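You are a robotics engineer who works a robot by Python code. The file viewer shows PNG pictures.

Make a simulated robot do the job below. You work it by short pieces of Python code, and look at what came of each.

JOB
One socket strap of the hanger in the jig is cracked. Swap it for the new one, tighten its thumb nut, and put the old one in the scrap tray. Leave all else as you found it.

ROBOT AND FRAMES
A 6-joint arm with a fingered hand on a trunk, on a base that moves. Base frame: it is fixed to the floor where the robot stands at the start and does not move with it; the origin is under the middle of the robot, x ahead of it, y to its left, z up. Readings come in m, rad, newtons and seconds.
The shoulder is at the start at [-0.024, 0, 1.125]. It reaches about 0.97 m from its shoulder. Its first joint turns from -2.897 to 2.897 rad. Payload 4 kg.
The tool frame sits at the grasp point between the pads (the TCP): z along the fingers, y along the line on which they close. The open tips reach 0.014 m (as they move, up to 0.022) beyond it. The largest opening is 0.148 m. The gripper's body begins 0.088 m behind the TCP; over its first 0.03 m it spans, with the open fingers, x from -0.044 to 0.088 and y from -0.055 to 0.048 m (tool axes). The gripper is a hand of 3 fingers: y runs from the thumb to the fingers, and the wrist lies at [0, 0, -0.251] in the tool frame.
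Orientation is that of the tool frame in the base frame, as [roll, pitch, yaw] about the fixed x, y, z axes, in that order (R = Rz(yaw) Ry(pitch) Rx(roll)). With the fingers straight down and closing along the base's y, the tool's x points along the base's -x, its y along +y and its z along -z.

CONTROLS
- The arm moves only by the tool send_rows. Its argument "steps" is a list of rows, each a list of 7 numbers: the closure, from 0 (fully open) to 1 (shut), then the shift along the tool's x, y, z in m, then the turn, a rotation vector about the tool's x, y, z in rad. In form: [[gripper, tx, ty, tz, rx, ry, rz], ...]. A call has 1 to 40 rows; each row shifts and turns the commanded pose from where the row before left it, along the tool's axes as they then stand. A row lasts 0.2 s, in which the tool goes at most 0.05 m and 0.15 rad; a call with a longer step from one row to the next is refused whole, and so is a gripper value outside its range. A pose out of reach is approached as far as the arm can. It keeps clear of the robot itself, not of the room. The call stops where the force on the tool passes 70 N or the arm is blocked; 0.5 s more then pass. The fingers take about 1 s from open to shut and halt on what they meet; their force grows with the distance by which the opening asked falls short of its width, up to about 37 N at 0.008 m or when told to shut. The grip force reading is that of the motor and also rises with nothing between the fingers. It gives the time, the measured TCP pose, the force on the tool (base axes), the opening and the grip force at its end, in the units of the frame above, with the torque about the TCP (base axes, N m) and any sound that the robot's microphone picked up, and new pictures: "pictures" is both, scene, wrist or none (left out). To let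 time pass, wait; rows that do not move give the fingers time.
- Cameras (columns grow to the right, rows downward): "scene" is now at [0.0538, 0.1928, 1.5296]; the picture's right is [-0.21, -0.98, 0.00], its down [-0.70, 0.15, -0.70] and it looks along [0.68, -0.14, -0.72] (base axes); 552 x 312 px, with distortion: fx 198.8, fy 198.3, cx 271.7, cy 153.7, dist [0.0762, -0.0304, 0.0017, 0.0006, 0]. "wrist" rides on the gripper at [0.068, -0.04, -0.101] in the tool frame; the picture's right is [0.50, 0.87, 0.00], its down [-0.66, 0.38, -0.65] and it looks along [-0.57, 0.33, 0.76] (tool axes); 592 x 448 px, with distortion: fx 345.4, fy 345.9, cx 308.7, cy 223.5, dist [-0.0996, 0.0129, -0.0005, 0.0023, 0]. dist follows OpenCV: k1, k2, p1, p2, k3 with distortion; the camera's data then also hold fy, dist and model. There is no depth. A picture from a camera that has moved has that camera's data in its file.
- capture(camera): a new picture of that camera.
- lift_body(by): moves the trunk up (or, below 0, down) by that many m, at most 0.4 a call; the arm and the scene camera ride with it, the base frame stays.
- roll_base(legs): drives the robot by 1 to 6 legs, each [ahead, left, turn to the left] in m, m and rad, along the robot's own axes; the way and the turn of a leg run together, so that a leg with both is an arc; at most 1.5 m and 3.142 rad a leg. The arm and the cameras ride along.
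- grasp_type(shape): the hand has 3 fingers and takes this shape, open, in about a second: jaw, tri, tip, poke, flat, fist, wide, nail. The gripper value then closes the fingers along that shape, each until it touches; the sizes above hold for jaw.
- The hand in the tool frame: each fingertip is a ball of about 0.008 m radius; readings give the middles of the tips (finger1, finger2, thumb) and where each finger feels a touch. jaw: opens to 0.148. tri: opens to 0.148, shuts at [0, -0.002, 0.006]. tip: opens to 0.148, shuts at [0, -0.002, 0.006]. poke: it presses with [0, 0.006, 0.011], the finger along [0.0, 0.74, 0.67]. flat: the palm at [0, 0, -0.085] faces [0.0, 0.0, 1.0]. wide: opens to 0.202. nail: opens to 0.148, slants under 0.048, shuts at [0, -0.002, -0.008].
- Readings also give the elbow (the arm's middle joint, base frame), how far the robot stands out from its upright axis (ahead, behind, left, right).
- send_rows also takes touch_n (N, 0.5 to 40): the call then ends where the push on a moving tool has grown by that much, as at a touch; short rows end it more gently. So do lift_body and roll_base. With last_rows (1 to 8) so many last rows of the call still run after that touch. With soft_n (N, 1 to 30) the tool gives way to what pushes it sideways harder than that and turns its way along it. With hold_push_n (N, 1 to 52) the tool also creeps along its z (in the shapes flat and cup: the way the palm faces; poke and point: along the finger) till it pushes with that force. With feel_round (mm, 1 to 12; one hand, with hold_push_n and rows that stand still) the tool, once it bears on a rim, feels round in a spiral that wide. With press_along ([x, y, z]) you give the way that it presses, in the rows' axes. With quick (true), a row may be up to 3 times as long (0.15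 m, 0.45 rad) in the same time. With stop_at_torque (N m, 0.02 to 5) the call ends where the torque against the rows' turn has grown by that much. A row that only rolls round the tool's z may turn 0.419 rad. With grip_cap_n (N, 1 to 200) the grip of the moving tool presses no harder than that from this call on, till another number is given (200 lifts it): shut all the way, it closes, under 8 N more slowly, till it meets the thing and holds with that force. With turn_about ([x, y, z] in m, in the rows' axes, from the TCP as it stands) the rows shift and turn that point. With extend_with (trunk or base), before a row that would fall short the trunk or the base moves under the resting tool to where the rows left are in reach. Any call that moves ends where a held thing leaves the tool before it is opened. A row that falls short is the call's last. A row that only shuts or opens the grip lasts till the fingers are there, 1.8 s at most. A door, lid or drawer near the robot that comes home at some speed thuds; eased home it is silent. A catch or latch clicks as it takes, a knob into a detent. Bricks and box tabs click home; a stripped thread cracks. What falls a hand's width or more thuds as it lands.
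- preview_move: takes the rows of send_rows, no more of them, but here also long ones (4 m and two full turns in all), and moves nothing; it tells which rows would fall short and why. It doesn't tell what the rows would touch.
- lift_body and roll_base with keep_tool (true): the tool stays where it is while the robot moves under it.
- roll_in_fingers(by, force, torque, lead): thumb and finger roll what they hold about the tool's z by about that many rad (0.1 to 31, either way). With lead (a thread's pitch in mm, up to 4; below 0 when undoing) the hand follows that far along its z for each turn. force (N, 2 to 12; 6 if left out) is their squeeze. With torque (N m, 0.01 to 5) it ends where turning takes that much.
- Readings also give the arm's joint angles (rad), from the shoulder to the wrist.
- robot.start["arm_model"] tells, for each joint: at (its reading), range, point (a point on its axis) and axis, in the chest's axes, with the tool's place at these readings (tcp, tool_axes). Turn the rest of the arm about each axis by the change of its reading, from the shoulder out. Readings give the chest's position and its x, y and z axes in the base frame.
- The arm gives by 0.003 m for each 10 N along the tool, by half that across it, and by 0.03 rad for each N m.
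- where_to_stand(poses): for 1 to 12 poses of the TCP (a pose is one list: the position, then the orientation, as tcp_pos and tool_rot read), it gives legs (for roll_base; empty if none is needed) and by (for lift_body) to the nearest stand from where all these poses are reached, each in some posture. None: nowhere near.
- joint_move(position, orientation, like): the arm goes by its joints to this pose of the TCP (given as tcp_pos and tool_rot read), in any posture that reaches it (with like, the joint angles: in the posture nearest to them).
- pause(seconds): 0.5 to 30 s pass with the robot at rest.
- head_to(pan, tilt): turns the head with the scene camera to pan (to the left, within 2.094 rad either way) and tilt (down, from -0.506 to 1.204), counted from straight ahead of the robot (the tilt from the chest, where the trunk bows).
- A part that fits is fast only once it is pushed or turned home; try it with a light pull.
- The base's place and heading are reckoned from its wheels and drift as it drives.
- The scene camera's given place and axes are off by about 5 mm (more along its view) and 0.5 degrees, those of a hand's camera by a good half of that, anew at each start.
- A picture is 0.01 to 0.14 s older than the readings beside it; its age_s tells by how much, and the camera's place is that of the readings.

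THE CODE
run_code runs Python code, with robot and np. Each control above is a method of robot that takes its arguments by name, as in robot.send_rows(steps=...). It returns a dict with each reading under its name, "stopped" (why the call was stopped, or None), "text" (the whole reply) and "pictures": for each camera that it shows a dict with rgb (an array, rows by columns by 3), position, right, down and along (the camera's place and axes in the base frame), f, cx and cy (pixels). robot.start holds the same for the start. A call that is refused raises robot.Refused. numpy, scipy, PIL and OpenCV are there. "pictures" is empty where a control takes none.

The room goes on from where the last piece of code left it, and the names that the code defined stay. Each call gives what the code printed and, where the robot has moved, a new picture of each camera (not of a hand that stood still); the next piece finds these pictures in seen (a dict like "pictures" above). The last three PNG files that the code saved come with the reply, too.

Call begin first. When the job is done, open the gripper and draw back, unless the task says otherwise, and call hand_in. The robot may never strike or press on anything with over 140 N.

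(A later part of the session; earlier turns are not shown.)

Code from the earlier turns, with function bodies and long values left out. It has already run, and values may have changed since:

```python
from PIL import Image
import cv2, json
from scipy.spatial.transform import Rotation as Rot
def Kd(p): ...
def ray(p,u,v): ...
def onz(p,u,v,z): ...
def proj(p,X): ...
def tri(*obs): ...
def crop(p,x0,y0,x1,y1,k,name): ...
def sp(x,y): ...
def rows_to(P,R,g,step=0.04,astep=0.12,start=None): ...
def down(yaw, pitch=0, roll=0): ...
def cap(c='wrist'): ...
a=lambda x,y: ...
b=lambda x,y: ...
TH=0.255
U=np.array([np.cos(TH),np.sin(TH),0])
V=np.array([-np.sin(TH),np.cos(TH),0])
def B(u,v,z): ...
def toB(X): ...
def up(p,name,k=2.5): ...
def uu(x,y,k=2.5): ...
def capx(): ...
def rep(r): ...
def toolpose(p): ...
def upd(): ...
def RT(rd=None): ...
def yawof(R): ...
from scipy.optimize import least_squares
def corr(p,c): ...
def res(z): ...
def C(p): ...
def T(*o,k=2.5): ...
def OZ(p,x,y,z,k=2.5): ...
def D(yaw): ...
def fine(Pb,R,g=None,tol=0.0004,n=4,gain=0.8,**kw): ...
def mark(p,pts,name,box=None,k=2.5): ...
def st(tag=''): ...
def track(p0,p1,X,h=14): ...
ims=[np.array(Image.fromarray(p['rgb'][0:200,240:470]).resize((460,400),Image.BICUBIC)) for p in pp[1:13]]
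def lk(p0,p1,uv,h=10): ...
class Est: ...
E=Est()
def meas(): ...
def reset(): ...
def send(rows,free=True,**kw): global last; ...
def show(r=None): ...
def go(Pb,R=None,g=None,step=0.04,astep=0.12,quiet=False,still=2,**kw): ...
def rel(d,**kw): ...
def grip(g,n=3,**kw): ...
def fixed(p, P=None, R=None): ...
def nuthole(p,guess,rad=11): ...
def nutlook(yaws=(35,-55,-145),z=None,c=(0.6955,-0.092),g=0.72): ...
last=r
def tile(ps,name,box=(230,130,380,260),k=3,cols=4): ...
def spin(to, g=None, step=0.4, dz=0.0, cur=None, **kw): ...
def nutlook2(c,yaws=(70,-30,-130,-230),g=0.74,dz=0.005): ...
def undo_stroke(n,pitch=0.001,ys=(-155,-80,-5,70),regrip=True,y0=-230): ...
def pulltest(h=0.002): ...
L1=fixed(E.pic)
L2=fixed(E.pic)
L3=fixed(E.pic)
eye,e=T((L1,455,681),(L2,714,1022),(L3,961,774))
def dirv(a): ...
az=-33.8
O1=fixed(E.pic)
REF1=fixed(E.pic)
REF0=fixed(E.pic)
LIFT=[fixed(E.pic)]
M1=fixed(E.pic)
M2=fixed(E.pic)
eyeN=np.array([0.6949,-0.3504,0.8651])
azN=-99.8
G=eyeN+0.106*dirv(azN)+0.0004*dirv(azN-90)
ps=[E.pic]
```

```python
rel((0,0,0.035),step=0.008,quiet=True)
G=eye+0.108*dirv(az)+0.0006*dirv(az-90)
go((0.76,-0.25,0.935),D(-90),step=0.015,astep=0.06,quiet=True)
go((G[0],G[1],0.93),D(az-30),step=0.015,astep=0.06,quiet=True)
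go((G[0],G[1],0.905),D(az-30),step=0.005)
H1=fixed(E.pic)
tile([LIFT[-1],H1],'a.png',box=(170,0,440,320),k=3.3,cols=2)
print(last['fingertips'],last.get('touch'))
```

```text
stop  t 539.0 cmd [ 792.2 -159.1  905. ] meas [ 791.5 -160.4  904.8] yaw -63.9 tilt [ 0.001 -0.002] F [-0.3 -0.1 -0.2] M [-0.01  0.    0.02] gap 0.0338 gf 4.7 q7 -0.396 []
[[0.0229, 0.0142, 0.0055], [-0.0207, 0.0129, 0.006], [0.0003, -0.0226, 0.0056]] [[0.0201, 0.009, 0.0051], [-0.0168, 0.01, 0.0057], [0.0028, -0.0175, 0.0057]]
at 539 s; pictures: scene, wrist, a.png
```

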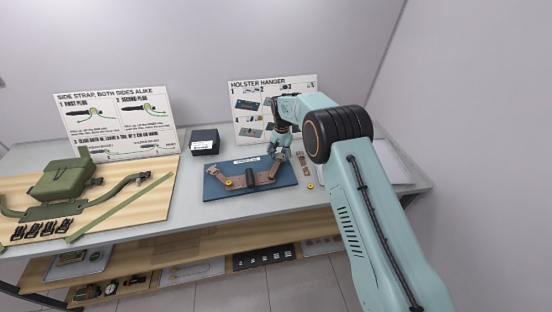

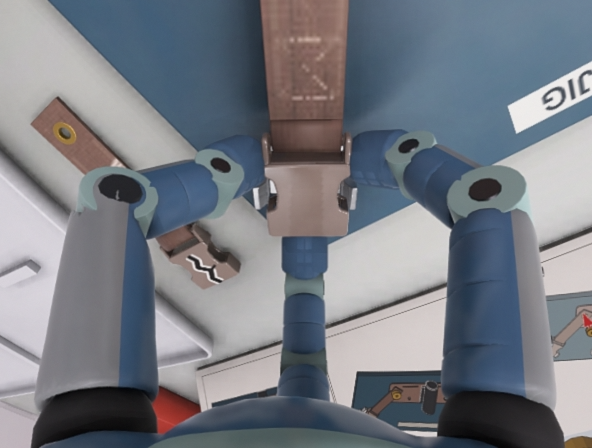

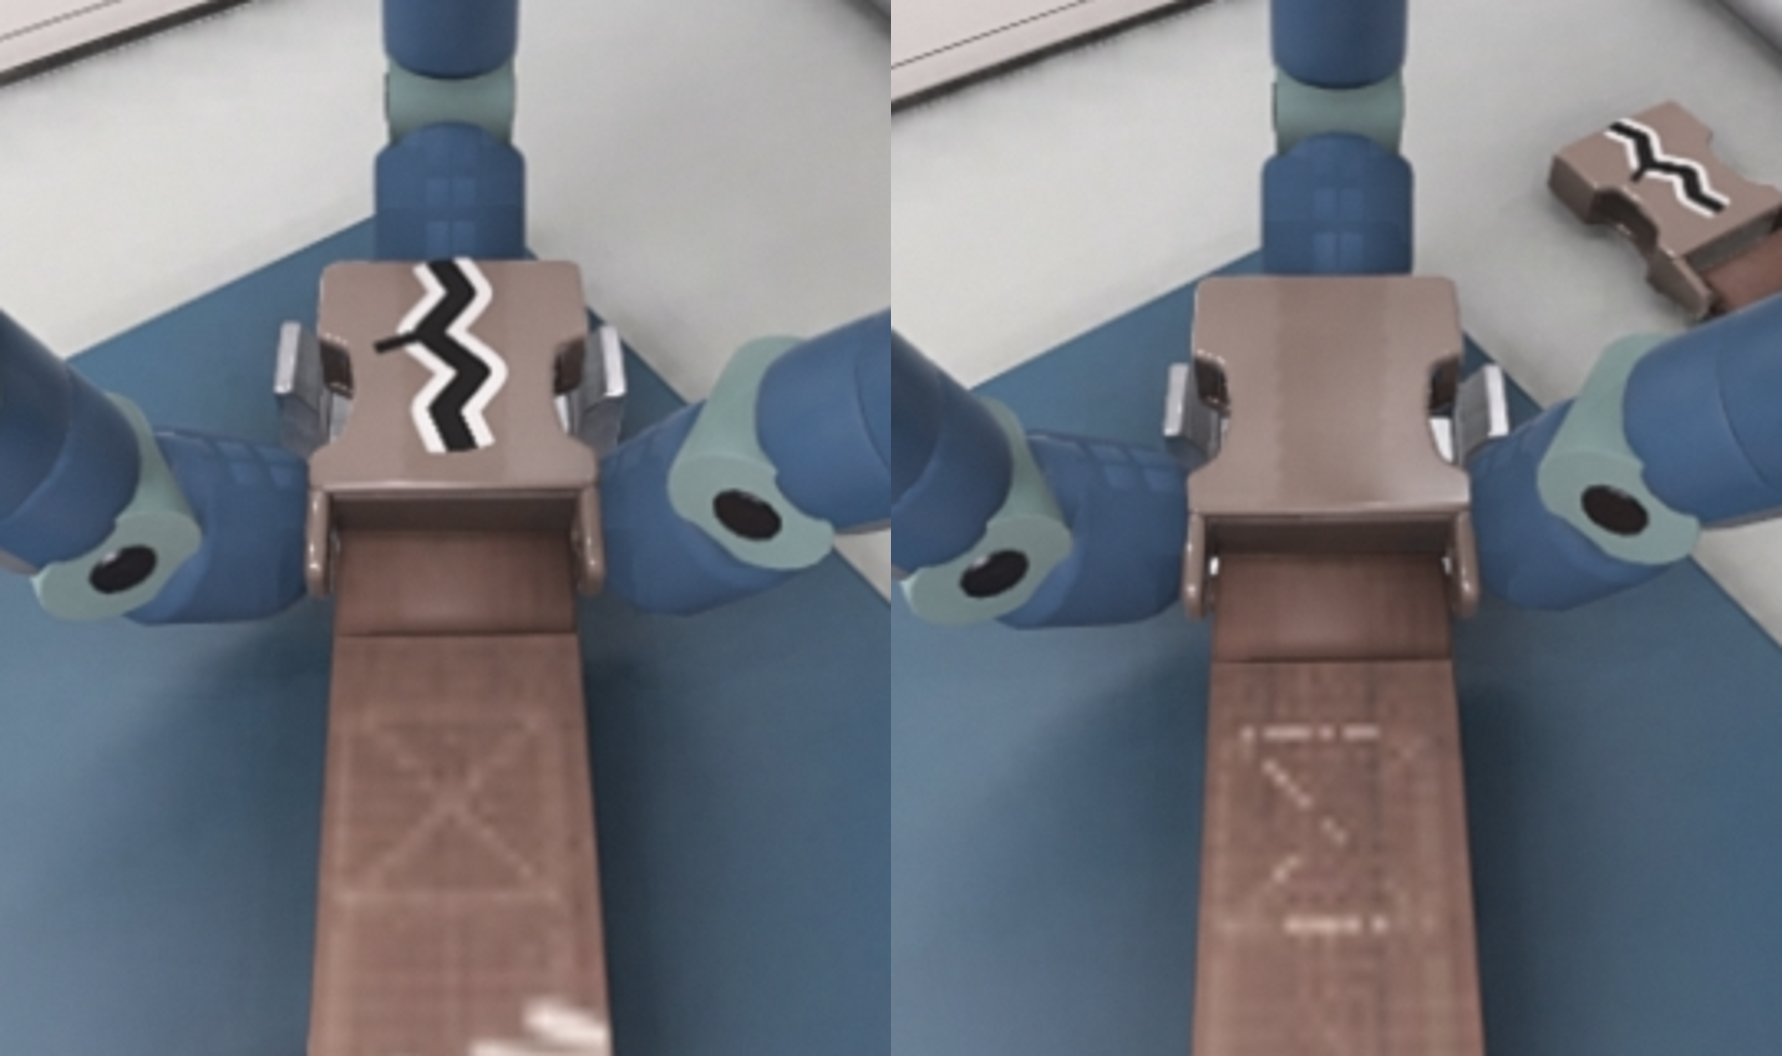

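```python
from scipy.ndimage import gaussian_filter1d as gf1
def peak(y,lo,hi):
    i=lo+int(np.argmax(y[lo:hi]));a,b_,c=y[i-1:i+2];return i+0.5*(a-c)/(a-2*b_+c)
def sfeat(p):
    im=p['rgb'].astype(float);Rr=im[...,0];ch=im[...,0]-0.6*im[...,2]
    F={}
    L=[];Rg=[]
    for v in range(22,116,8):
        pr=gf1(ch[v-3:v+4].mean(0),0.8,order=1)
        L.append((peak(pr,245,290),v));Rg.append((peak(-pr,320,365),v))
    F['L']=np.array(L);F['R']=np.array(Rg)
    uc=int(round((L[-1][0]+Rg[-1][0])/2))
    F['loop']=np.array([(u,peak(gf1(Rr[:,u-6:u+7].mean(1),0.9,order=2),112,136)) for u in (uc-22,uc,uc+22)])
    F['near']=np.array([(u,peak(gf1(Rr[:,u-5:u+6].mean(1),0.9,order=1),158,180)) for u in (uc-20,uc+20)])
    F['far']=np.array([(u,peak(-gf1(ch[:,u-2:u+3].mean(1),0.9,order=1),228,252)) for u in (uc-17,uc+17)])
    return F
def tf(p):
    q=C(p);return q
def strap_res(x,p,F,Mo):
    # x: eye(3, bench), az, pitch, roll ; lines of the model -> distance of the rays, in px
    q=C(p);Rs=Rot.from_euler('ZYX',[x[3]+TH,x[4],x[5]]);o=B(*x[:3]);res=[]
    def on(uv,z):
        c,r=ray(q,*uv);c=Rs.inv().apply(c-o);r=Rs.inv().apply(r);return c+r*(z-c[2])/r[2]
    for uv in F['L']: res.append(on(uv,0)[1]+Mo['w'])
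    for uv in F['R']: res.append(on(uv,0)[1]-Mo['w'])
    for k,z in (('loop',0),('near',0.0043),('far',0.0043)):
        for uv in F[k]: res.append(on(uv,z)[0]-Mo[k])
    return np.array(res)*1000
def meas_model(x,p,F):
    r=strap_res(x,p,F,dict(w=0,loop=0,near=0,far=0));n=len(F['L'])
    return r[:n],r[n:2*n],r[2*n:2*n+3],r[2*n+3:2*n+5],r[2*n+5:]
x0=np.r_[eye,np.radians(az),0,0]
for nm,p in (('REF0',REF0),('LIFT0',LIFT[0])):
    print(nm,[np.round(a,2) for a in meas_model(x0,p,sfeat(p))])
print('H1',[np.round(a,2) for a in meas_model(x0+[0,0,0.0175,0,0,0],H1,sfeat(H1))])
for nm,p in (('LIFT5',LIFT[-1]),('H1',H1)):
    F=sfeat(p);print(nm,(F['R'][:,0]-F['L'][:,0]).round(1),F['loop'][:,1],F['near'][:,1],F['far'][:,1])
```

```text
REF0 [array([-13.48, -13.49, -13.5 , -13.51, -13.54, -13.53, -13.53, -13.53,
       -13.52, -13.55, -13.53, -13.55]), array([11.63, 11.6 , 11.59, 11.58, 11.61, 11.59, 11.61, 11.56, 11.56,
       11.54, 11.51, 11.54]), array([79.04, 79.09, 79.1 ]), array([93.92, 93.91]), array([128.81, 128.88])]
LIFT0 [array([-13.73, -13.75, -13.78, -13.78, -13.81, -13.83, -13.83, -13.85,
       -13.84, -13.84, -13.9 , -13.87]), array([11.53, 11.51, 11.47, 11.51, 11.48, 11.48, 11.44, 11.44, 11.42,
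       11.4 , 11.36, 11.36]), array([78.77, 78.82, 78.83]), array([93.73, 93.75]), array([128.13, 128.19])]
H1 [array([-12.87, -12.83, -12.84, -12.84, -12.79, -12.77, -12.76, -12.75,
       -12.77, -12.72, -12.7 , -12.65]), array([11.92, 11.96, 11.99, 12.  , 12.02, 12.04, 12.07, 12.1 , 12.13,
       12.19, 12.2 , 12.25]), array([78.51, 78.45, 78.33]), array([93.58, 93.31]), array([128.46, 128.51])]
LIFT5 [88.9 87.8 86.8 85.7 84.8 83.5 82.5 81.2 80.1 78.9 77.9 76.6] [128.1038 127.7051 127.3773] [172.027  171.3297] [240.7155 240.2502]
H1 [85.8 84.8 83.9 82.9 81.7 80.7 79.7 78.7 77.8 76.8 75.7 74.6] [120.1824 119.8269 119.3941] [164.9045 164.0136] [236.1185 236.031 ]
at 539 s; pictures: none, as the robot has not moved
```

```python
from scipy.ndimage import map_coordinates
ZJ=0.8646
lA=OZ(M2,329,639,ZJ);lB=OZ(M2,310,598,ZJ);lC=OZ(M1,567,247,ZJ);lD=OZ(M1,600,232,ZJ)
print(lA,lB,lC,lD)
JFR=np.array([0.6639,-0.2043,ZJ]);JBR=np.array([0.8542,-0.2034,ZJ]);JBL=OZ(M1,458,123,ZJ);print(JBL)
JFL=JFR+(JBL-JBR)
# segments: (p0,p1,inside point) ; bright side flag
cj=(JFR+JBL)/2;cl=(lA+lD)/2
SEG=[(lA,lB,cl,1),(lA,lC,cl,1),(lB,lD,cl,1),(lC,lD,cl,1),(JFR,JBR,cj,0),(JBR,JBL,cj,0),(JFR,JFL,cj,0)]
def edges(p,segs=SEG,rng=7):
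    q=C(p);im=p['rgb'].astype(float);Rr=im[...,0];out=[]
    cb=toB(q['position'])
    for k,(a,b_,c,br) in enumerate(segs):
        d=(b_-a)/np.linalg.norm(b_-a);n=np.array([-d[1],d[0],0]);n*=np.sign(n@(c-a))  # inward
        if not br and (cb-a)@n<0.01: continue   # side face visible -> skip
        Ls=np.linalg.norm(b_-a)
        for t in np.arange(0.003,Ls-0.002,0.003 if br else 0.005):
            X=a+d*t
            if (B(*X)-q['position'])@q['along']<0.05: continue
            Xc=B(*X)-q['position']
            if abs(Xc@q['right']/(Xc@q['along']))>1.1 or abs(Xc@q['down']/(Xc@q['along']))>0.8: continue
            u0,u1=proj(q,[B(*X),B(*(X+d*0.001))]);tt=(u1-u0)/np.linalg.norm(u1-u0);nn=np.array([-tt[1],tt[0]])
            if (proj(q,B(*(X+n*0.001)))[0]-u0)@nn<0: nn=-nn
            if not br: nn=-nn     # nn points to the bright side
            if not(9<u0[0]<582 and 9<u0[1]<438): continue
            ss=np.arange(-rng-4,rng+4.01,0.5)
            pts=u0[None,None]+ss[:,None,None]*nn+np.array([-1,0,1.])[None,:,None]*tt
            pr=np.stack([map_coordinates(im[...,c_],[pts[...,1],pts[...,0]],order=1,mode='nearest').mean(1) for c_ in range(3)],1)
            g=gf1(pr[:,0],1.5,order=1);i=peak(g,8,len(ss)-8);ii=int(round(i))
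            dk=pr[ii-6];bt=pr[min(ii+4,len(ss)-1)]
            if g[ii]<8 or dk[2]-dk[0]<20 or dk[1]<dk[0]+12 or abs(bt[2]-bt[0])>18 or dk[1]<65: continue
            out.append((k,*(u0+np.interp(i,np.arange(len(ss)),ss)*nn)))
    return np.array(out)
def adj(p,x):
    q=C(p);M=Rot.from_rotvec(x[3:6]).as_matrix()
    q['position']=q['position']+B(*x[:3])
    for k in('right','down','along'): q[k]=M@q[k]
    return q
def rays(q,uv):
    K,d=Kd(q);x=cv2.undistortPointsIter(np.array(uv,float).reshape(-1,1,2),K,d,None,None,(3,100,1e-9))[:,0]
    return x
def eres(q,xn,ks,LN):
    r=xn[:,:1]*q['right']+xn[:,1:]*q['down']+q['along'];o=q['position']
    s=(ZJ-o[2])/r[:,2];X=o+r*s[:,None];X=np.stack([X@U,X@V],1)
    th=LN[ks,0];e=np.cos(th)*(X[:,0]-0.8)+np.sin(th)*(X[:,1]+0.1)-LN[ks,1]
    return e/s*345*np.abs(r[:,2])**0.5
LN0=[]
for a,b_,c,br in SEG:
    d=b_-a;th=np.arctan2(d[0],-d[1]);LN0.append((th,np.cos(th)*(a[0]-0.8)+np.sin(th)*(a[1]+0.1)))
LN0=np.array(LN0)
PICS=dict(L1=L1,L2=L2,L3=L3,M1=M1,M2=M2,O1=O1,REF1=REF1,REF0=REF0,H1=H1,**{f'LF{i}':p for i,p in enumerate(LIFT)})
ED={k:edges(p) for k,p in PICS.items()}
print({k:np.bincount(e[:,0].astype(int),minlength=7).tolist() for k,e in ED.items()})
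ims=[]
for k in ('L1','L2','L3','M2','LF0','H1'):
    a=PICS[k]['rgb'].copy()
    for e in ED[k]: cv2.circle(a,(int(round(e[1])),int(round(e[2]))),1,(255,0,0),-1)
    ims.append(a)
Image.fromarray(np.vstack([np.hstack(ims[:3]),np.hstack(ims[3:])])).save('a.png')
```

```text
[ 0.8257 -0.0723  0.8646] [ 0.8408 -0.0725  0.8646] [0.824  0.0483 0.8646] [0.8391 0.0495 0.8646]
[0.8483 0.1748 0.8646]
Traceback (most recent call last):
  File "code60", line 53, in <module>
    ED={k:edges(p) for k,p in PICS.items()}
          ~~~~~^^^
  File "code60", line 31, in edges
    dk=pr[ii-6];bt=pr[min(ii+4,len(ss)-1)]
       ~~^^^^^^
IndexError: index 54 is out of bounds for axis 0 with size 45
at 539 s; pictures: none, as the robot has not moved
```

```python
def peak(y,lo,hi):
    i=lo+int(np.argmax(y[lo:hi]));a,b_,c=y[i-1:i+2];den=a-2*b_+c
    return i+float(np.clip(0.5*(a-c)/den,-0.6,0.6)) if den<0 else float(i)
ED={k:edges(p) for k,p in PICS.items()}
print({k:np.bincount(e[:,0].astype(int),minlength=7).tolist() for k,e in ED.items()})
ims=[]
for k in ('L1','L2','L3','M2','LF0','H1'):
    a=PICS[k]['rgb'].copy()
    for e in ED[k]: cv2.circle(a,(int(round(e[1])),int(round(e[2]))),1,(255,0,0),-1)
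    ims.append(a)
Image.fromarray(np.vstack([np.hstack(ims[:3]),np.hstack(ims[3:])])).save('a.png')
```

```text
{'L1': [4, 24, 24, 4, 0, 61, 9], 'L2': [4, 9, 7, 0, 24, 28, 13], 'L3': [0, 0, 0, 0, 27, 13, 28], 'M1': [4, 25, 25, 4, 0, 62, 9], 'M2': [4, 9, 8, 0, 24, 28, 14], 'O1': [4, 11, 12, 0, 24, 24, 0], 'REF1': [4, 10, 8, 0, 24, 21, 0], 'REF0': [4, 8, 6, 0, 19, 19, 0], 'H1': [4, 9, 9, 0, 18, 22, 0], 'LF0': [4, 8, 6, 0, 22, 19, 0], 'LF1': [4, 8, 6, 0, 19, 20, 0], 'LF2': [4, 9, 6, 0, 21, 20, 0], 'LF3': [4, 9, 8, 0, 19, 19, 0], 'LF4': [4, 10, 8, 0, 18, 20, 0], 'LF5': [4, 11, 8, 0, 19, 19, 0]}
at 539 s; pictures: a.png
```

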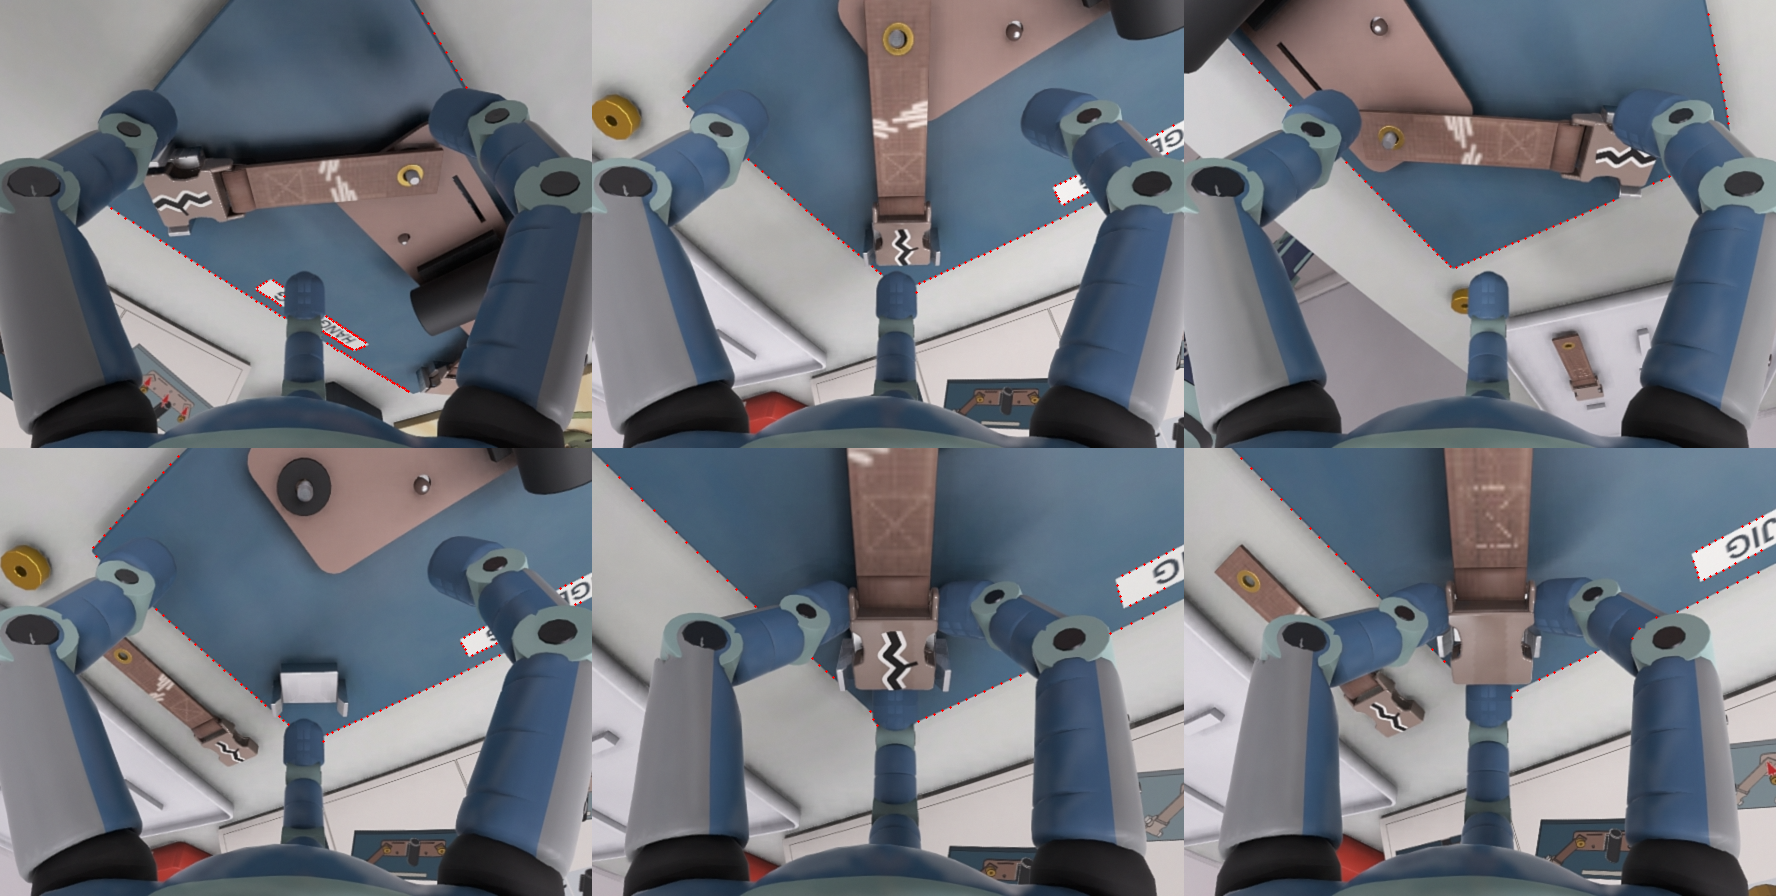

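```python
keys=list(PICS);XN={k:rays(PICS[k],ED[k][:,1:]) for k in keys}
SIG=np.array([0.0008]*3+[0.002]*3)
def resall(z):
    LN=z[:14].reshape(7,2);o=[]
    for i,k in enumerate(keys):
        x=z[14+6*i:20+6*i]
        o.append(eres(adj(PICS[k],x),XN[k],ED[k][:,0].astype(int),LN)/0.3);o.append(x/SIG)
    return np.concatenate(o)
f=least_squares(resall,np.r_[LN0.ravel(),np.zeros(6*len(keys))],x_scale=0.001,loss='soft_l1',f_scale=1.5)
LN=f.x[:14].reshape(7,2);ADJ={}
for i,k in enumerate(keys):
    x=f.x[14+6*i:20+6*i];ADJ[k]=adj(PICS[k],x)
    print(k,(x*1000).round(1),'rms px',np.median(np.abs(eres(ADJ[k],XN[k],ED[k][:,0].astype(int),LN))).round(2))
print(np.degrees(LN[:,0]).round(2),LN[:,1])
def T2(*o):
    X,e=tri(*[(ADJ[k],*uu(x,y)) for k,x,y in o]); return toB(X)*1000,np.round(np.array(e)*1000,1)
print('stud L',T2(('L1',443,664),('L2',717,1023),('L3',969,760)))
print('stud M',T2(('M1',449,653),('M2',717,1004)))
print('eye',T2(('L1',455,681),('L2',714,1022),('L3',961,774)))
print('X',T2(('L1',766,653),('L2',706,697),('L3',645,763)))
ims=[]
for k,c in (('L1',(443,664)),('L2',(717,1023)),('L3',(969,760)),('M1',(449,653)),('M2',(717,1004))):
    u,v=uu(*c);u=int(round(u));v=int(round(v));print(k,u-20,v-20)
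    ims.append(np.array(Image.fromarray(PICS[k]['rgb'][v-20:v+20,u-20:u+20]).resize((360,360),Image.BICUBIC)))
Image.fromarray(np.hstack(ims)).save('a.png')
```

```text
L1 [-0.7 -0.3  0.8  1.2 -3.1 -0.3] rms px 0.06
L2 [ 0.4 -0.4 -0.1 -0.9 -0.5  0.2] rms px 0.04
L3 [ 1.1  0.3  0.3  1.2  6.5 -0. ] rms px 0.05
M1 [-1.7 -0.7  0.4  3.3 -1.7  0. ] rms px 0.07
M2 [-0.7  0.5  0.  -0.3 -1.4  0.3] rms px 0.05
O1 [ 0.9  0.3  0.8 -1.6  1.  -1.2] rms px 0.07
REF1 [-0.1 -0.6  0.3 -1.5  1.6  1.1] rms px 0.05
REF0 [-0.1  0.7 -0.7  0.2 -0.4  0.1] rms px 0.03
H1 [ 0.4 -0.2  0.4  0.7  1.8 -1.7] rms px 0.06
LF0 [ 0.1  0.6 -0.6  0.2  0.4  0.5] rms px 0.05
LF1 [-0.3  0.6 -1.1 -0.6 -0.4  0.2] rms px 0.06
LF2 [-0.4 -0.  -0.8 -2.1 -1.   1.9] rms px 0.06
LF3 [ 0.4 -1.  -1.1 -0.7 -0.2 -0.9] rms px 0.05
LF4 [ 0.6 -0.1 -0.4 -0.1  1.   0.5] rms px 0.06
LF5 [-0.3  0.2 -1.2 -0.6 -0.2  0.3] rms px 0.07
[  90.81 -179.4  -179.62   90.37   90.78 -179.44 -179.02] [ 0.0278 -0.0251 -0.0414  0.1512 -0.1022 -0.052   0.1386]
stud L (array([702.3073, -97.6225, 887.542 ]), array([0.6, 0.6, 0.1]))
stud M (array([702.4814, -98.1589, 887.789 ]), array([0.3, 0.3]))
eye (array([703.1247, -97.9815, 882.1436]), array([0.6, 0.1, 0.5]))
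X (array([ 753.456 , -131.5757,  881.3813]), array([0.6, 0.4, 0.9]))
L1 394 162
L2 284 18
L3 184 123
M1 392 166
M2 284 26
at 539 s; pictures: a.png
```

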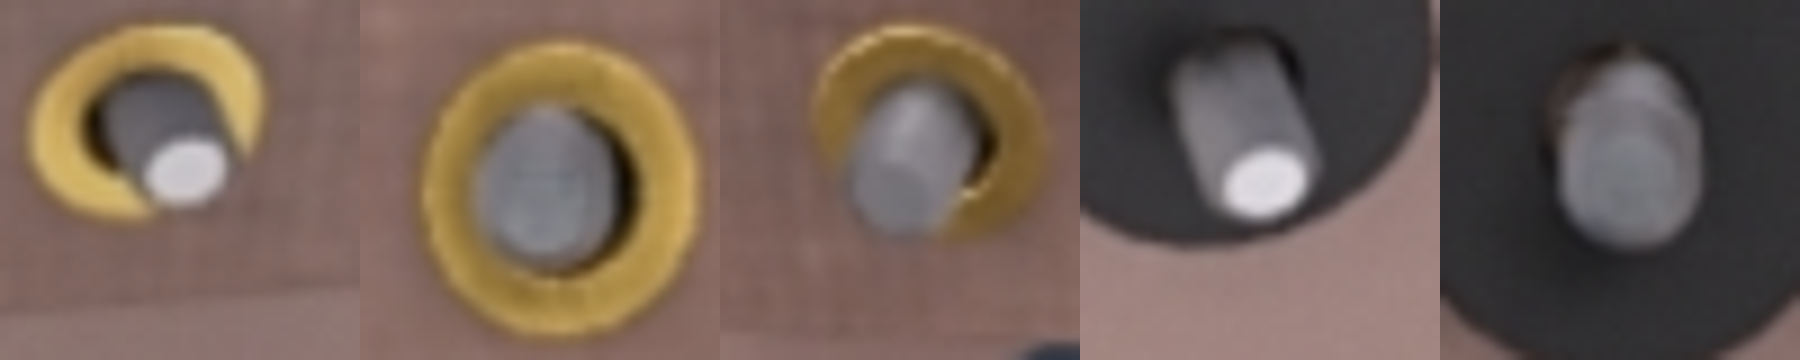

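```python
def T3(*o):
    X,e=tri(*[(ADJ[k],x,y) for k,x,y in o]); return toB(X),np.round(np.array(e)*1000,1)
sL=T3(('L1',414.2,180.6),('L2',304.1,41.1),('L3',202.7,144.2));sM=T3(('M1',412.2,185.8),('M2',304.8,46.1))
eL=T3(('L1',409.8,175.1),('L2',305.9,38.5),('L3',206.8,137.1));print(sL,sM,eL)
# strap model from L2
im=L2['rgb'].astype(float);Rr=im[...,0];ch=im[...,0]-0.6*im[...,2];q=ADJ['L2']
F={'L':[],'R':[]}
for v in range(140,192,6):
    pr=gf1(ch[v-2:v+3].mean(0),0.8,order=1);F['L'].append((peak(pr,265,300),v));F['R'].append((peak(-pr,320,350),v))
F['loop']=[(u,peak(gf1(Rr[:,u-5:u+6].mean(1),0.9,order=2),188,204)) for u in (295,309,323)]
F['near']=[(u,peak(gf1(Rr[:,u-4:u+5].mean(1),0.9,order=1),217,230)) for u in (297,321)]
F['far']=[(u,peak(-gf1(ch[:,u-2:u+3].mean(1),0.9,order=1),255,275)) for u in (293,325)]
def strap_res(x,q,F,Mo):
    Rs=Rot.from_euler('ZYX',[x[3]+TH,x[4],x[5]]);o=B(*x[:3]);res=[]
    def on(uv,z):
        c,r=ray(q,*uv);c=Rs.inv().apply(c-o);r=Rs.inv().apply(r);return c+r*(z-c[2])/r[2]
    for uv in F['L']: res.append(on(uv,0)[1]+Mo['w'])
    for uv in F['R']: res.append(on(uv,0)[1]-Mo['w'])
    for k,z in (('loop',0),('near',0.0043),('far',0.0043)):
        for uv in F[k]: res.append(on(uv,z)[0]-Mo[k])
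    return np.array(res)*1000
e0=onz(q,305.9,38.5,0.8819);e0=toB(e0);print('eye in L2',e0)
x0=np.r_[e0[:2],0.8815,np.radians(az),0,0]
print('L2',[np.round(a,2) for a in meas_model(x0,q,F)])
for k in ('REF0','LF0'): print(k,[np.round(a,2) for a in meas_model(x0,ADJ[k],sfeat(PICS[k]))])
```

```text
(array([ 0.7023, -0.0981,  0.888 ]), array([0.4, 0.2, 0.5])) (array([ 0.7024, -0.0981,  0.8878]), array([0.1, 0.1])) (array([ 0.7031, -0.0978,  0.8821]), array([0.4, 0. , 0.4]))
eye in L2 [ 0.7032 -0.0978  0.8819]
L2 [array([-12.97, -12.95, -12.98, -12.99, -13.03, -13.03, -13.08, -13.14,
       -13.17]), array([12.1 , 12.07, 12.08, 12.05, 12.04, 12.03, 11.95, 11.96, 11.99]), array([78.56, 78.49, 78.47]), array([92.69, 92.91]), array([127.9 , 127.91])]
REF0 [array([-13.11, -13.11, -13.13, -13.13, -13.16, -13.15, -13.16, -13.16,
       -13.15, -13.18, -13.16, -13.18]), array([11.88, 11.85, 11.84, 11.83, 11.86, 11.84, 11.85, 11.81, 11.81,
       11.79, 11.76, 11.78]), array([78.42, 78.47, 78.48]), array([93.22, 93.21]), array([127.94, 128.01])]
LF0 [array([-13.31, -13.33, -13.37, -13.36, -13.39, -13.41, -13.4 , -13.43,
       -13.41, -13.41, -13.47, -13.44]), array([11.85, 11.83, 11.79, 11.84, 11.81, 11.8 , 11.77, 11.77, 11.75,
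       11.73, 11.69, 11.69]), array([78.35, 78.4 , 78.41]), array([93.24, 93.25]), array([127.49, 127.55])]
at 539 s; pictures: none, as the robot has not moved
```

```python
MO=dict(w=0.0125,loop=0.0785,near=0.0932,far=0.1279)
STUD=np.array([0.7024,-0.0981]);AZ=-34.3
def locate(p):
    ed=edges(p);xn=rays(p,ed[:,1:]);ks=ed[:,0].astype(int)
    f=least_squares(lambda x:np.r_[eres(adj(p,x),xn,ks,LN)/0.2,x/SIG],np.zeros(6),x_scale=0.001,loss='soft_l1',f_scale=1.5)
    return adj(p,f.x),f.x,np.median(np.abs(eres(adj(p,f.x),xn,ks,LN)))
def strappose(p,tag=''):
    q,dx,rms=locate(p);F=sfeat(p)
    z0=toB(q['position'])[2]-0.107
    f=least_squares(lambda x:np.r_[strap_res(x,q,F,MO)/np.r_[[0.06]*24,[0.1]*3,[0.25]*2,[0.25]*2],x[5]/0.02,x[4]/0.05],np.r_[STUD,z0,np.radians(AZ),0,0],x_scale=0.001,loss='soft_l1')
    x=f.x;Rs=Rot.from_euler('ZYX',x[3:6]);sock=x[:3]+Rs.apply([0.115,0,0])
    de=np.r_[x[:2]-STUD,0];ds=sock-(np.r_[STUD,0]+0.115*dirv(AZ))
    print(tag,'eye along %.2f left %.2f z %.1f | socket left %.2f z %.1f | az %.2f pitch %.2f roll %.2f | rms %.2f %.2f'%(de@dirv(AZ)*1e3,de@dirv(AZ+90)*1e3,x[2]*1e3,ds@dirv(AZ+90)*1e3,sock[2]*1e3,*np.degrees(x[3:6]),rms,np.std(strap_res(x,q,F,MO))),(dx*1000).round(1))
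    return x
strappose(REF0,'REF0')
for i,p in enumerate(LIFT): strappose(p,f'LF{i}')
xs=strappose(H1,'H1')
```

```text
REF0 eye along 0.47 left 0.14 z 881.2 | socket left 0.81 z 881.5 | az -33.97 pitch -0.16 roll 0.05 | rms 0.03 0.02 [-0.1  0.7 -0.7  0.1 -0.4  0.1]
LF0 eye along 0.10 left 0.19 z 882.9 | socket left 0.53 z 881.6 | az -34.13 pitch 0.63 roll -0.12 | rms 0.05 0.04 [ 0.1  0.7 -0.6 -0.1  0.4  0.2]
LF1 eye along -0.19 left -0.62 z 886.5 | socket left 0.37 z 884.0 | az -33.81 pitch 1.24 roll 0.46 | rms 0.05 0.04 [-0.3  0.6 -1.1 -0.9 -0.5  0.1]
LF2 eye along -0.32 left -0.74 z 888.7 | socket left -0.14 z 887.2 | az -34.00 pitch 0.75 roll 0.43 | rms 0.05 0.05 [-0.4  0.  -0.8 -2.4 -1.3  1.9]
LF3 eye along 0.77 left -3.04 z 891.3 | socket left -0.48 z 889.6 | az -33.03 pitch 0.83 roll 0.34 | rms 0.05 0.06 [ 0.4 -1.  -1.1 -0.9 -0.3 -0.9]
LF4 eye along 0.59 left -1.41 z 895.7 | socket left 0.63 z 893.5 | az -33.28 pitch 1.09 roll -0.59 | rms 0.05 0.04 [ 0.6 -0.1 -0.4 -0.3  1.1  0.5]
LF5 eye along -0.15 left -1.19 z 898.2 | socket left 0.23 z 895.6 | az -33.59 pitch 1.29 roll -0.97 | rms 0.06 0.04 [-0.3  0.3 -1.2 -0.9 -0.4  0.1]
H1 eye along 0.86 left -0.39 z 897.8 | socket left 1.49 z 899.8 | az -33.36 pitch -1.01 roll 0.00 | rms 0.06 0.07 [ 0.5 -0.1  0.4  0.4  2.2 -1.9]
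at 539 s; pictures: none, as the robot has not moved
```

```python
def correct(x,zeye,gain=1.0,**kw):
    dth=(np.radians(AZ)-x[3])*gain
    P=toB(E.P);Rz=Rot.from_euler('z',dth)
    eyeT=np.r_[x[:2]+(STUD-x[:2])*gain,zeye]
    Pn=eyeT+Rz.apply(P-x[:3])
    kw.setdefault('step',0.0015)
    return go(Pn,Rz*E.R,**kw)
correct(xs,0.8945);xs=strappose(fixed(E.pic))
correct(xs,0.8928,gain=0.8);xs=strappose(fixed(E.pic))
```

```text
stop  t 540.1 cmd [ 790.8 -159.6  901.6] meas [ 791.  -159.1  901.2] yaw -64.5 tilt [ 0.002 -0.   ] F [-0.3  0.2 -0.1] M [-0.01  0.01  0.03] gap 0.0338 gf 4.9 q7 -0.387 []
 eye along -0.67 left -0.16 z 894.1 | socket left 0.81 z 896.1 | az -33.82 pitch -1.03 roll -0.01 | rms 0.05 0.07 [ 0.2  0.8 -0.  -2.1  2.1  0.5]
stop  t 540.9 cmd [ 790.8 -160.4  900.3] meas [ 790.4 -160.4  899.9] yaw -64.9 tilt [ 0.001 -0.001] F [-0.  -0.2 -0.3] M [ 0.01  0.02 -0.01] gap 0.0338 gf 5.0 q7 -0.38 []
 eye along -0.24 left -0.11 z 893.0 | socket left -0.24 z 895.0 | az -34.36 pitch -1.02 roll 0.02 | rms 0.05 0.07 [-0.1  0.5  0.1 -0.3  1.  -0.4]
at 541 s; pictures: scene, wrist
```

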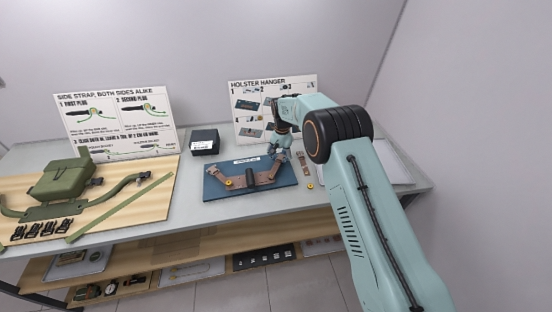

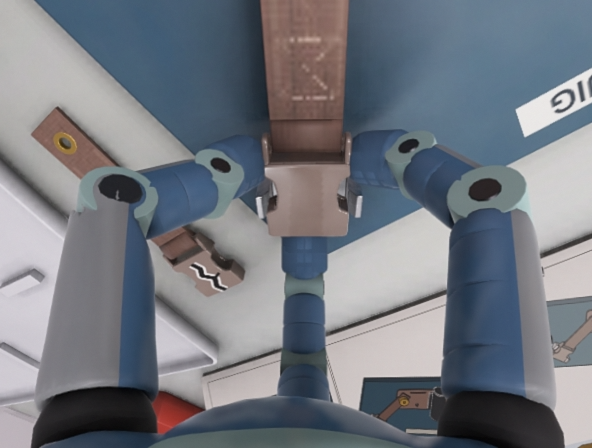

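```python
for i in range(5):
    r=correct(xs,xs[2]-0.0015,gain=0.4,free=False);xs=strappose(fixed(E.pic))
    if r['stopped'] or np.degrees(xs[4])>0.2 or np.linalg.norm(r['mean force'])>2.5: break
```

```text
stop  t 541.8 cmd [ 790.9 -160.4  898.8] meas [ 792.1 -160.2  898.9] yaw -64.9 tilt [ 0.002 -0.   ] F [-0.   0.1 -0.3] M [-0.01 -0.02 -0.05] gap 0.0338 gf 5.3 q7 -0.38 []
 eye along 0.78 left 1.25 z 890.9 | socket left -0.07 z 892.8 | az -34.96 pitch -0.94 roll 0.13 | rms 0.06 0.03 [ 1.   0.3 -0.5 -1.4  2.2  0.1]
stop  t 542.9 cmd [ 790.7 -160.2  897.3] meas [ 790.9 -160.   897.3] yaw -64.8 tilt [-0.001  0.   ] F [-0.4 -0.  -0.6] M [-0.04  0.02 -0.01] gap 0.0338 gf 5.3 q7 -0.38 []
 eye along -0.23 left 0.75 z 889.9 | socket left -0.47 z 891.8 | az -34.91 pitch -0.97 roll 0.14 | rms 0.06 0.03 [-0.1  0.5 -0.2 -0.7 -1.2 -2.2]
stop  t 543.8 cmd [ 790.9 -160.1  895.8] meas [ 790.3 -158.8  896.6] yaw -64.4 tilt [ 0.001 -0.001] F [ 0.  -0.3  0.1] M [-0.01 -0.01 -0.07] gap 0.0338 gf 4.8 q7 -0.387 []
 eye along -0.71 left -0.23 z 888.1 | socket left 0.81 z 890.2 | az -33.78 pitch -1.08 roll 0.06 | rms 0.06 0.08 [-0.1  1.3 -0.2 -0.7  0.4  0.7]
stop  t 544.7 cmd [ 790.9 -160.6  894.3] meas [ 790.5 -160.2  894.2] yaw -64.5 tilt [ 0.    -0.001] F [-0.  -0.1  0.4] M [-0.02 -0.03 -0.01] gap 0.0338 gf 4.9 q7 -0.387 []
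 eye along -0.36 left -0.61 z 886.2 | socket left -0.16 z 888.1 | az -34.08 pitch -0.94 roll -0.04 | rms 0.06 0.08 [-0.4  0.7 -0.9 -0.8  0.   0.7]
stop  t 545.6 cmd [ 791.1 -160.6  892.8] meas [ 791.3 -160.9  892. ] yaw -64.4 tilt [ 0.    -0.001] F [-0.4 -0.1  0. ] M [ 0.01 -0.04  0.01] gap 0.0338 gf 5.2 q7 -0.389 []
 eye along 0.37 left -0.34 z 883.6 | socket left 0.09 z 886.0 | az -34.08 pitch -1.17 roll 0.01 | rms 0.06 0.06 [ 0.3  0.5 -1.4 -0.3 -0.2  0.1]
at 546 s; pictures: scene, wrist
```

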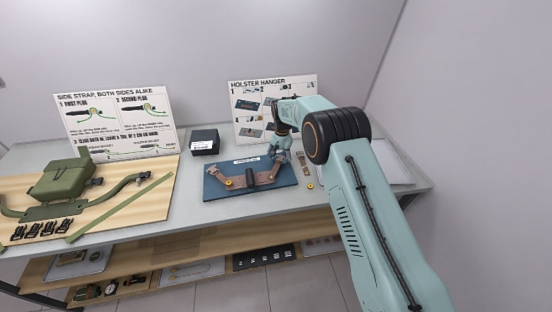

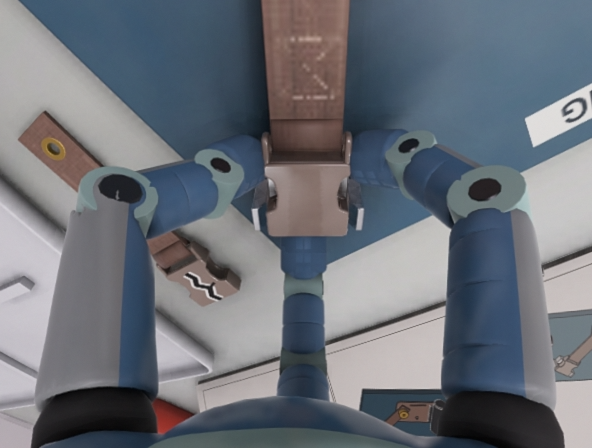

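```python
for i in range(4):
    sz=xs[2]-0.115*np.sin(xs[4])
    if sz<0.8822: break
    r=rel((0,0,-min(0.0018,sz-0.8815)),step=0.0007,free=False,touch_n=2);xs=strappose(fixed(E.pic))
    if r['stopped']: break
grip(0.66,n=3,free=False);xs=strappose(fixed(E.pic))
rel((0,0,0.03),step=0.005)
go((0.74,-0.125,0.925),D(-65),0.3,step=0.02);P2=fixed(E.pic);up(P2,'a.png')
go((0.735,-0.14,0.915),D(20),0.3);P1=fixed(E.pic);up(P1,'b.png')
```

```text
stop  t 546.8 cmd [ 791.1 -160.6  891. ] meas [ 790.6 -160.3  890.6] yaw -64.4 tilt [ 0.002 -0.   ] F [ 0.3 -0.2  0.2] M [ 0.04 -0.   -0.01] gap 0.0339 gf 5.1 q7 -0.389 []
 eye along 0.21 left -0.65 z 882.0 | socket left 0.04 z 884.9 | az -33.96 pitch -1.43 roll 0.03 | rms 0.05 0.06 [ 0.3  0.6 -0.8 -0.8  0.5  0.8]
stop  t 548.0 cmd [ 791.1 -160.6  889.2] meas [ 791.3 -160.   888.2] yaw -64.4 tilt [-0.002 -0.001] F [ 0.4 -0.2  0. ] M [0.   0.   0.01] gap 0.0339 gf 5.3 q7 -0.389 []
 eye along 0.12 left -0.65 z 881.4 | socket left 0.08 z 883.3 | az -33.94 pitch -0.95 roll 0.03 | rms 0.04 0.06 [-0.   0.7 -0.7 -0.  -2.2  0.5]
stop  t 549.4 cmd [ 791.1 -160.6  887.4] meas [ 790.9 -160.6  887. ] yaw -64.5 tilt [-0.001  0.   ] F [-0.1  0.   1. ] M [0.01 0.04 0.05] gap 0.0339 gf 4.9 q7 -0.389 []
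 eye along 0.19 left -0.75 z 881.1 | socket left 0.05 z 881.5 | az -33.90 pitch -0.17 roll -0.12 | rms 0.04 0.04 [ 0.   0.6 -0.7 -0.2 -1.4  1.8]
stop  t 550.8 cmd [ 791.1 -160.6  887.4] meas [ 791.4 -161.   886.3] yaw -64.4 tilt [-0.001 -0.001] F [0.1 0.1 0.4] M [-0.03 -0.    0.03] gap 0.0497 gf 0.2 q7 -0.389 []
 eye along 0.06 left -0.69 z 881.2 | socket left 0.00 z 881.6 | az -33.95 pitch -0.16 roll 0.22 | rms 0.04 0.21 [-0.   0.7 -1.4  0.  -1.6 -0.6]
stop  t 552.7 cmd [ 791.2 -160.5  917.2] meas [ 791.7 -160.2  916.4] yaw -64.4 tilt [ 0.001 -0.   ] F [-0.2 -0.2  0. ] M [0.   0.   0.02] gap 0.0497 gf 0.0 q7 -0.389 []
stop  t 554.0 cmd [ 740.6 -125.1  924.7] meas [ 741.8 -125.2  924.1] yaw -64.9 tilt [ 0.001 -0.001] F [-0.3  0.2  0.2] M [ 0.02 -0.01  0.02] gap 0.1015 gf 0.0 q7 -0.309 []
stop  t 557.1 cmd [ 734.9 -139.7  915.2] meas [ 734.6 -139.   915.7] yaw 20.2 tilt [-0.001 -0.002] F [-0.3 -0.2 -0.3] M [-0.   -0.01  0.02] gap 0.1015 gf 0.0 q7 -1.819 []
at 557 s; pictures: scene, wrist, a.png, b.png
```

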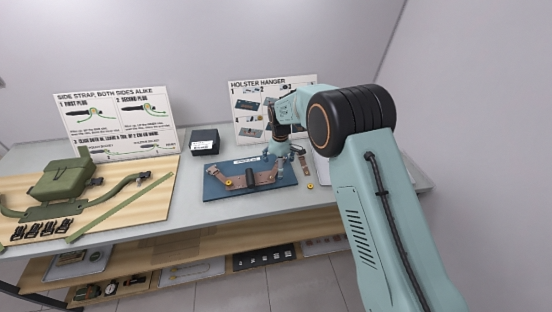

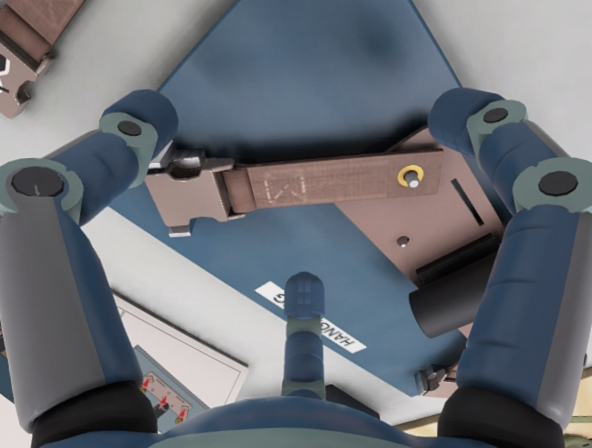

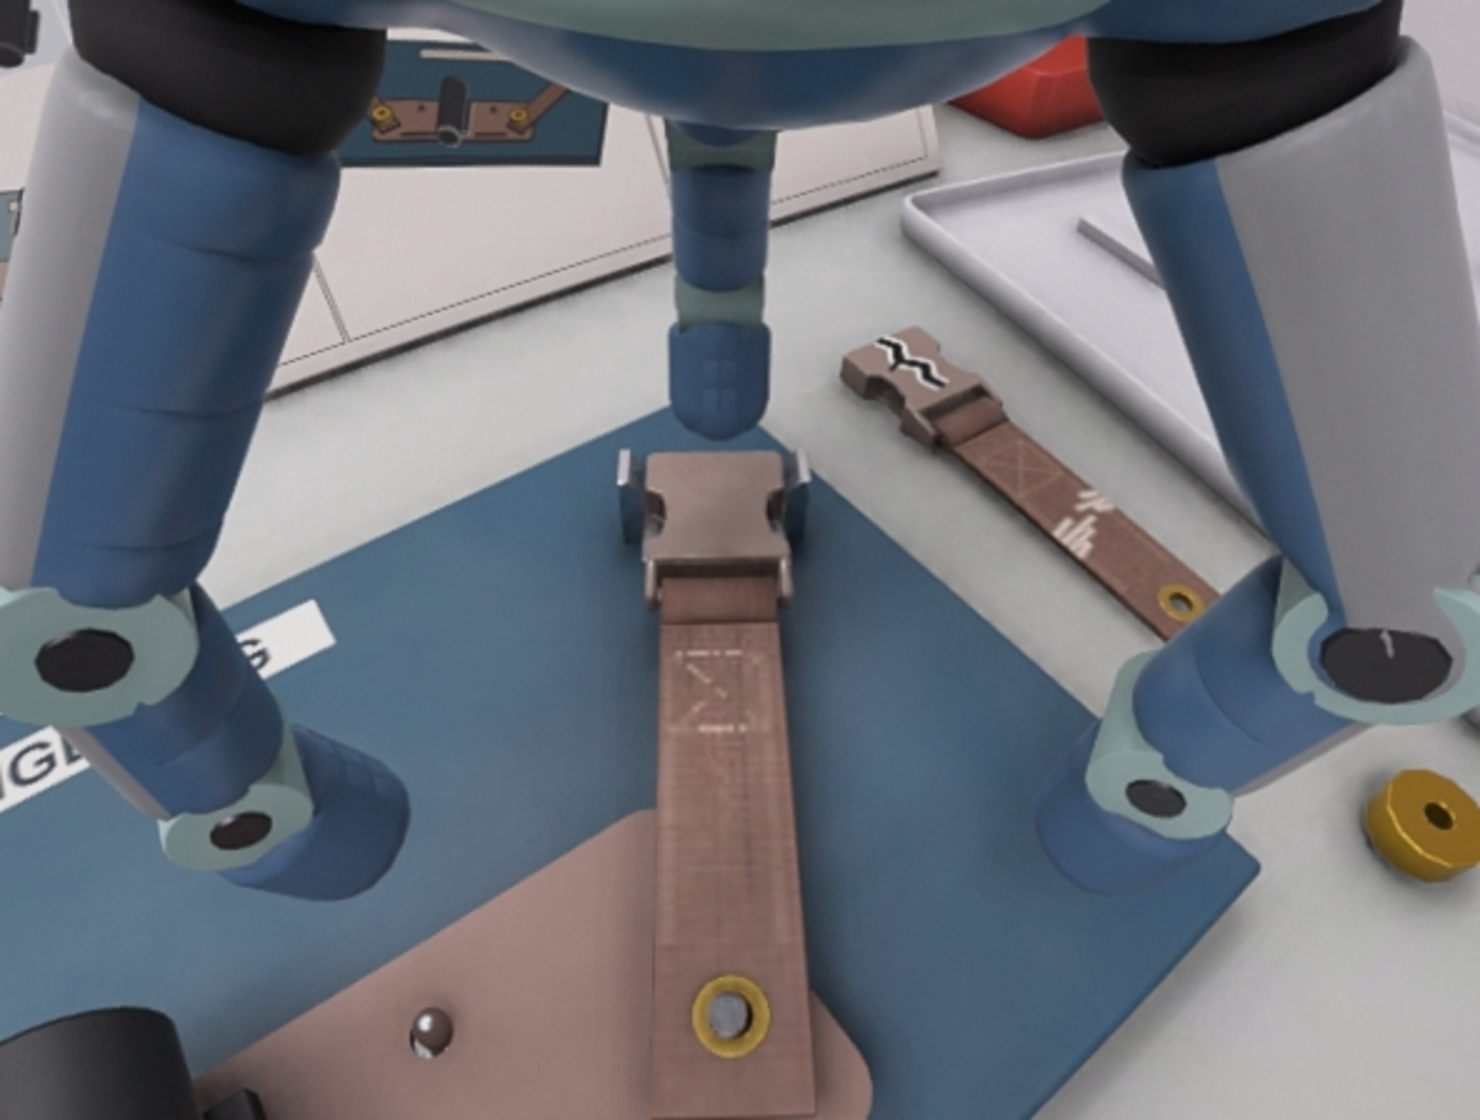

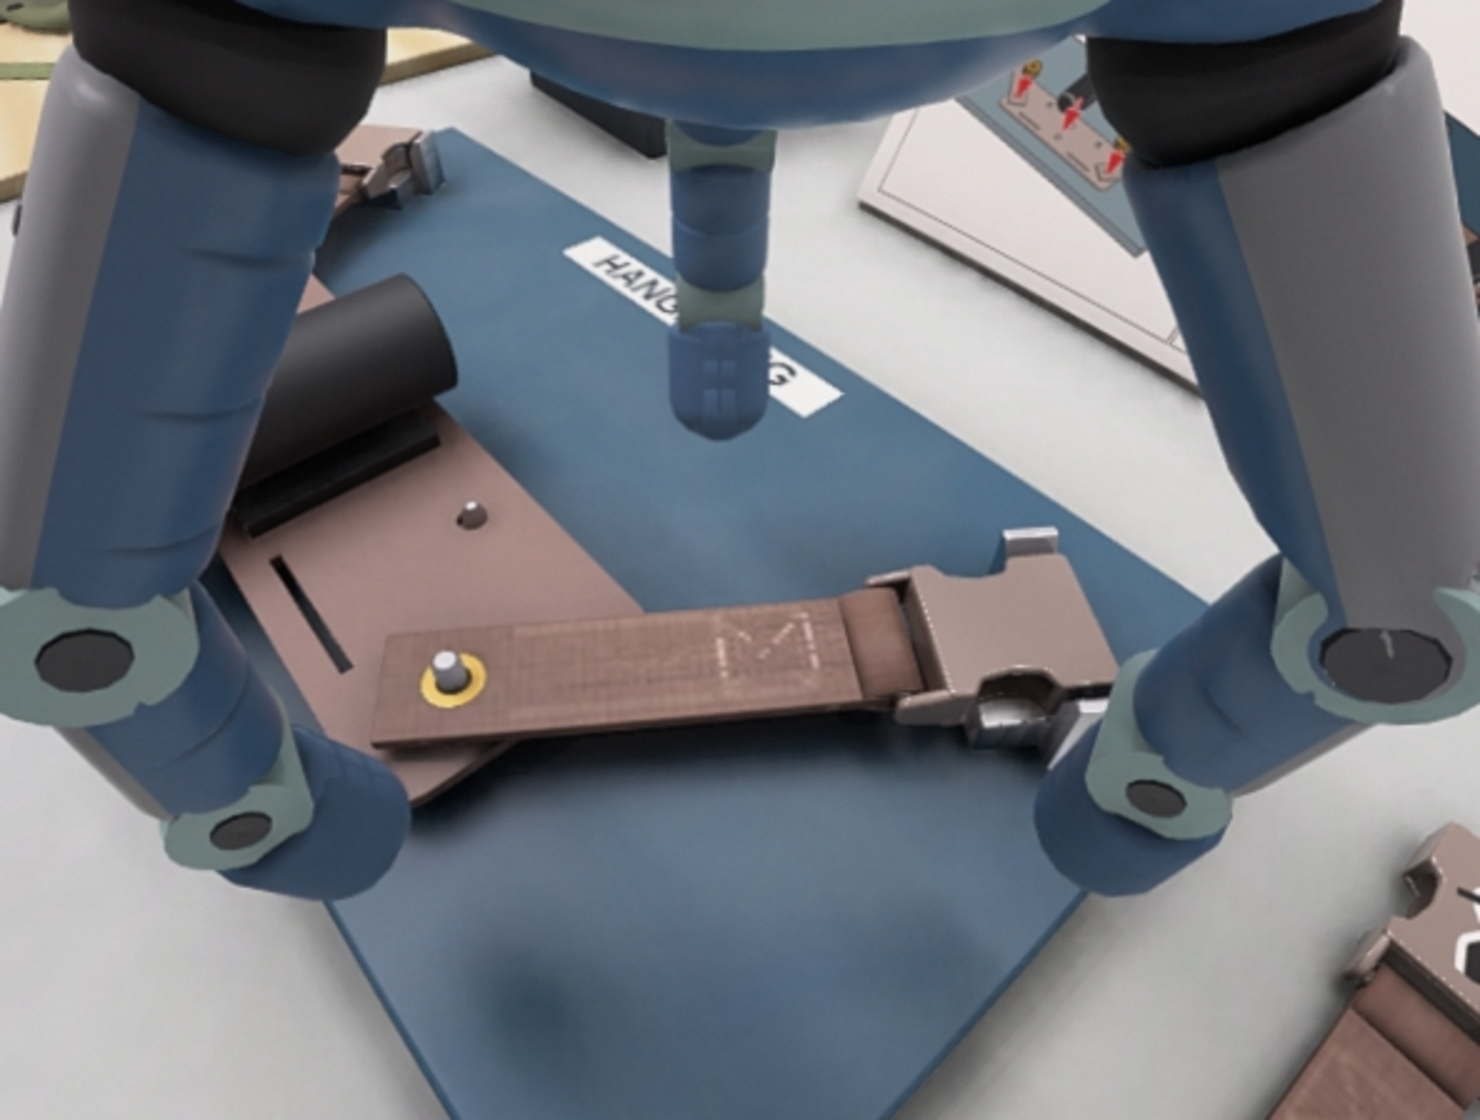

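```python
go((0.70,-0.18,0.93),D(20),0.72,quiet=True)
go((0.6437,-0.251,0.92),D(20),0.72,quiet=True)
go((0.6437,-0.251,0.878),D(20),0.74,step=0.008)
n2=nutlook2(np.array([0.6437,-0.251,0.8635]),yaws=(-160,-70,20),dz=0.012)
up(E.pic,'a.png')
```

```text
stop  t 561.2 cmd [ 643.8 -250.7  877.9] meas [ 644.3 -249.7  877.5] yaw 20.2 tilt [ 0.    -0.002] F [-0.2 -0.  -0.3] M [-0.01  0.02 -0.02] gap 0.0377 gf 0.2 q7 -2.044 []
nut [ 644.4 -250.1  861.8] [0.3 0.5 0.5]
at 569 s; pictures: scene, wrist, a.png
```

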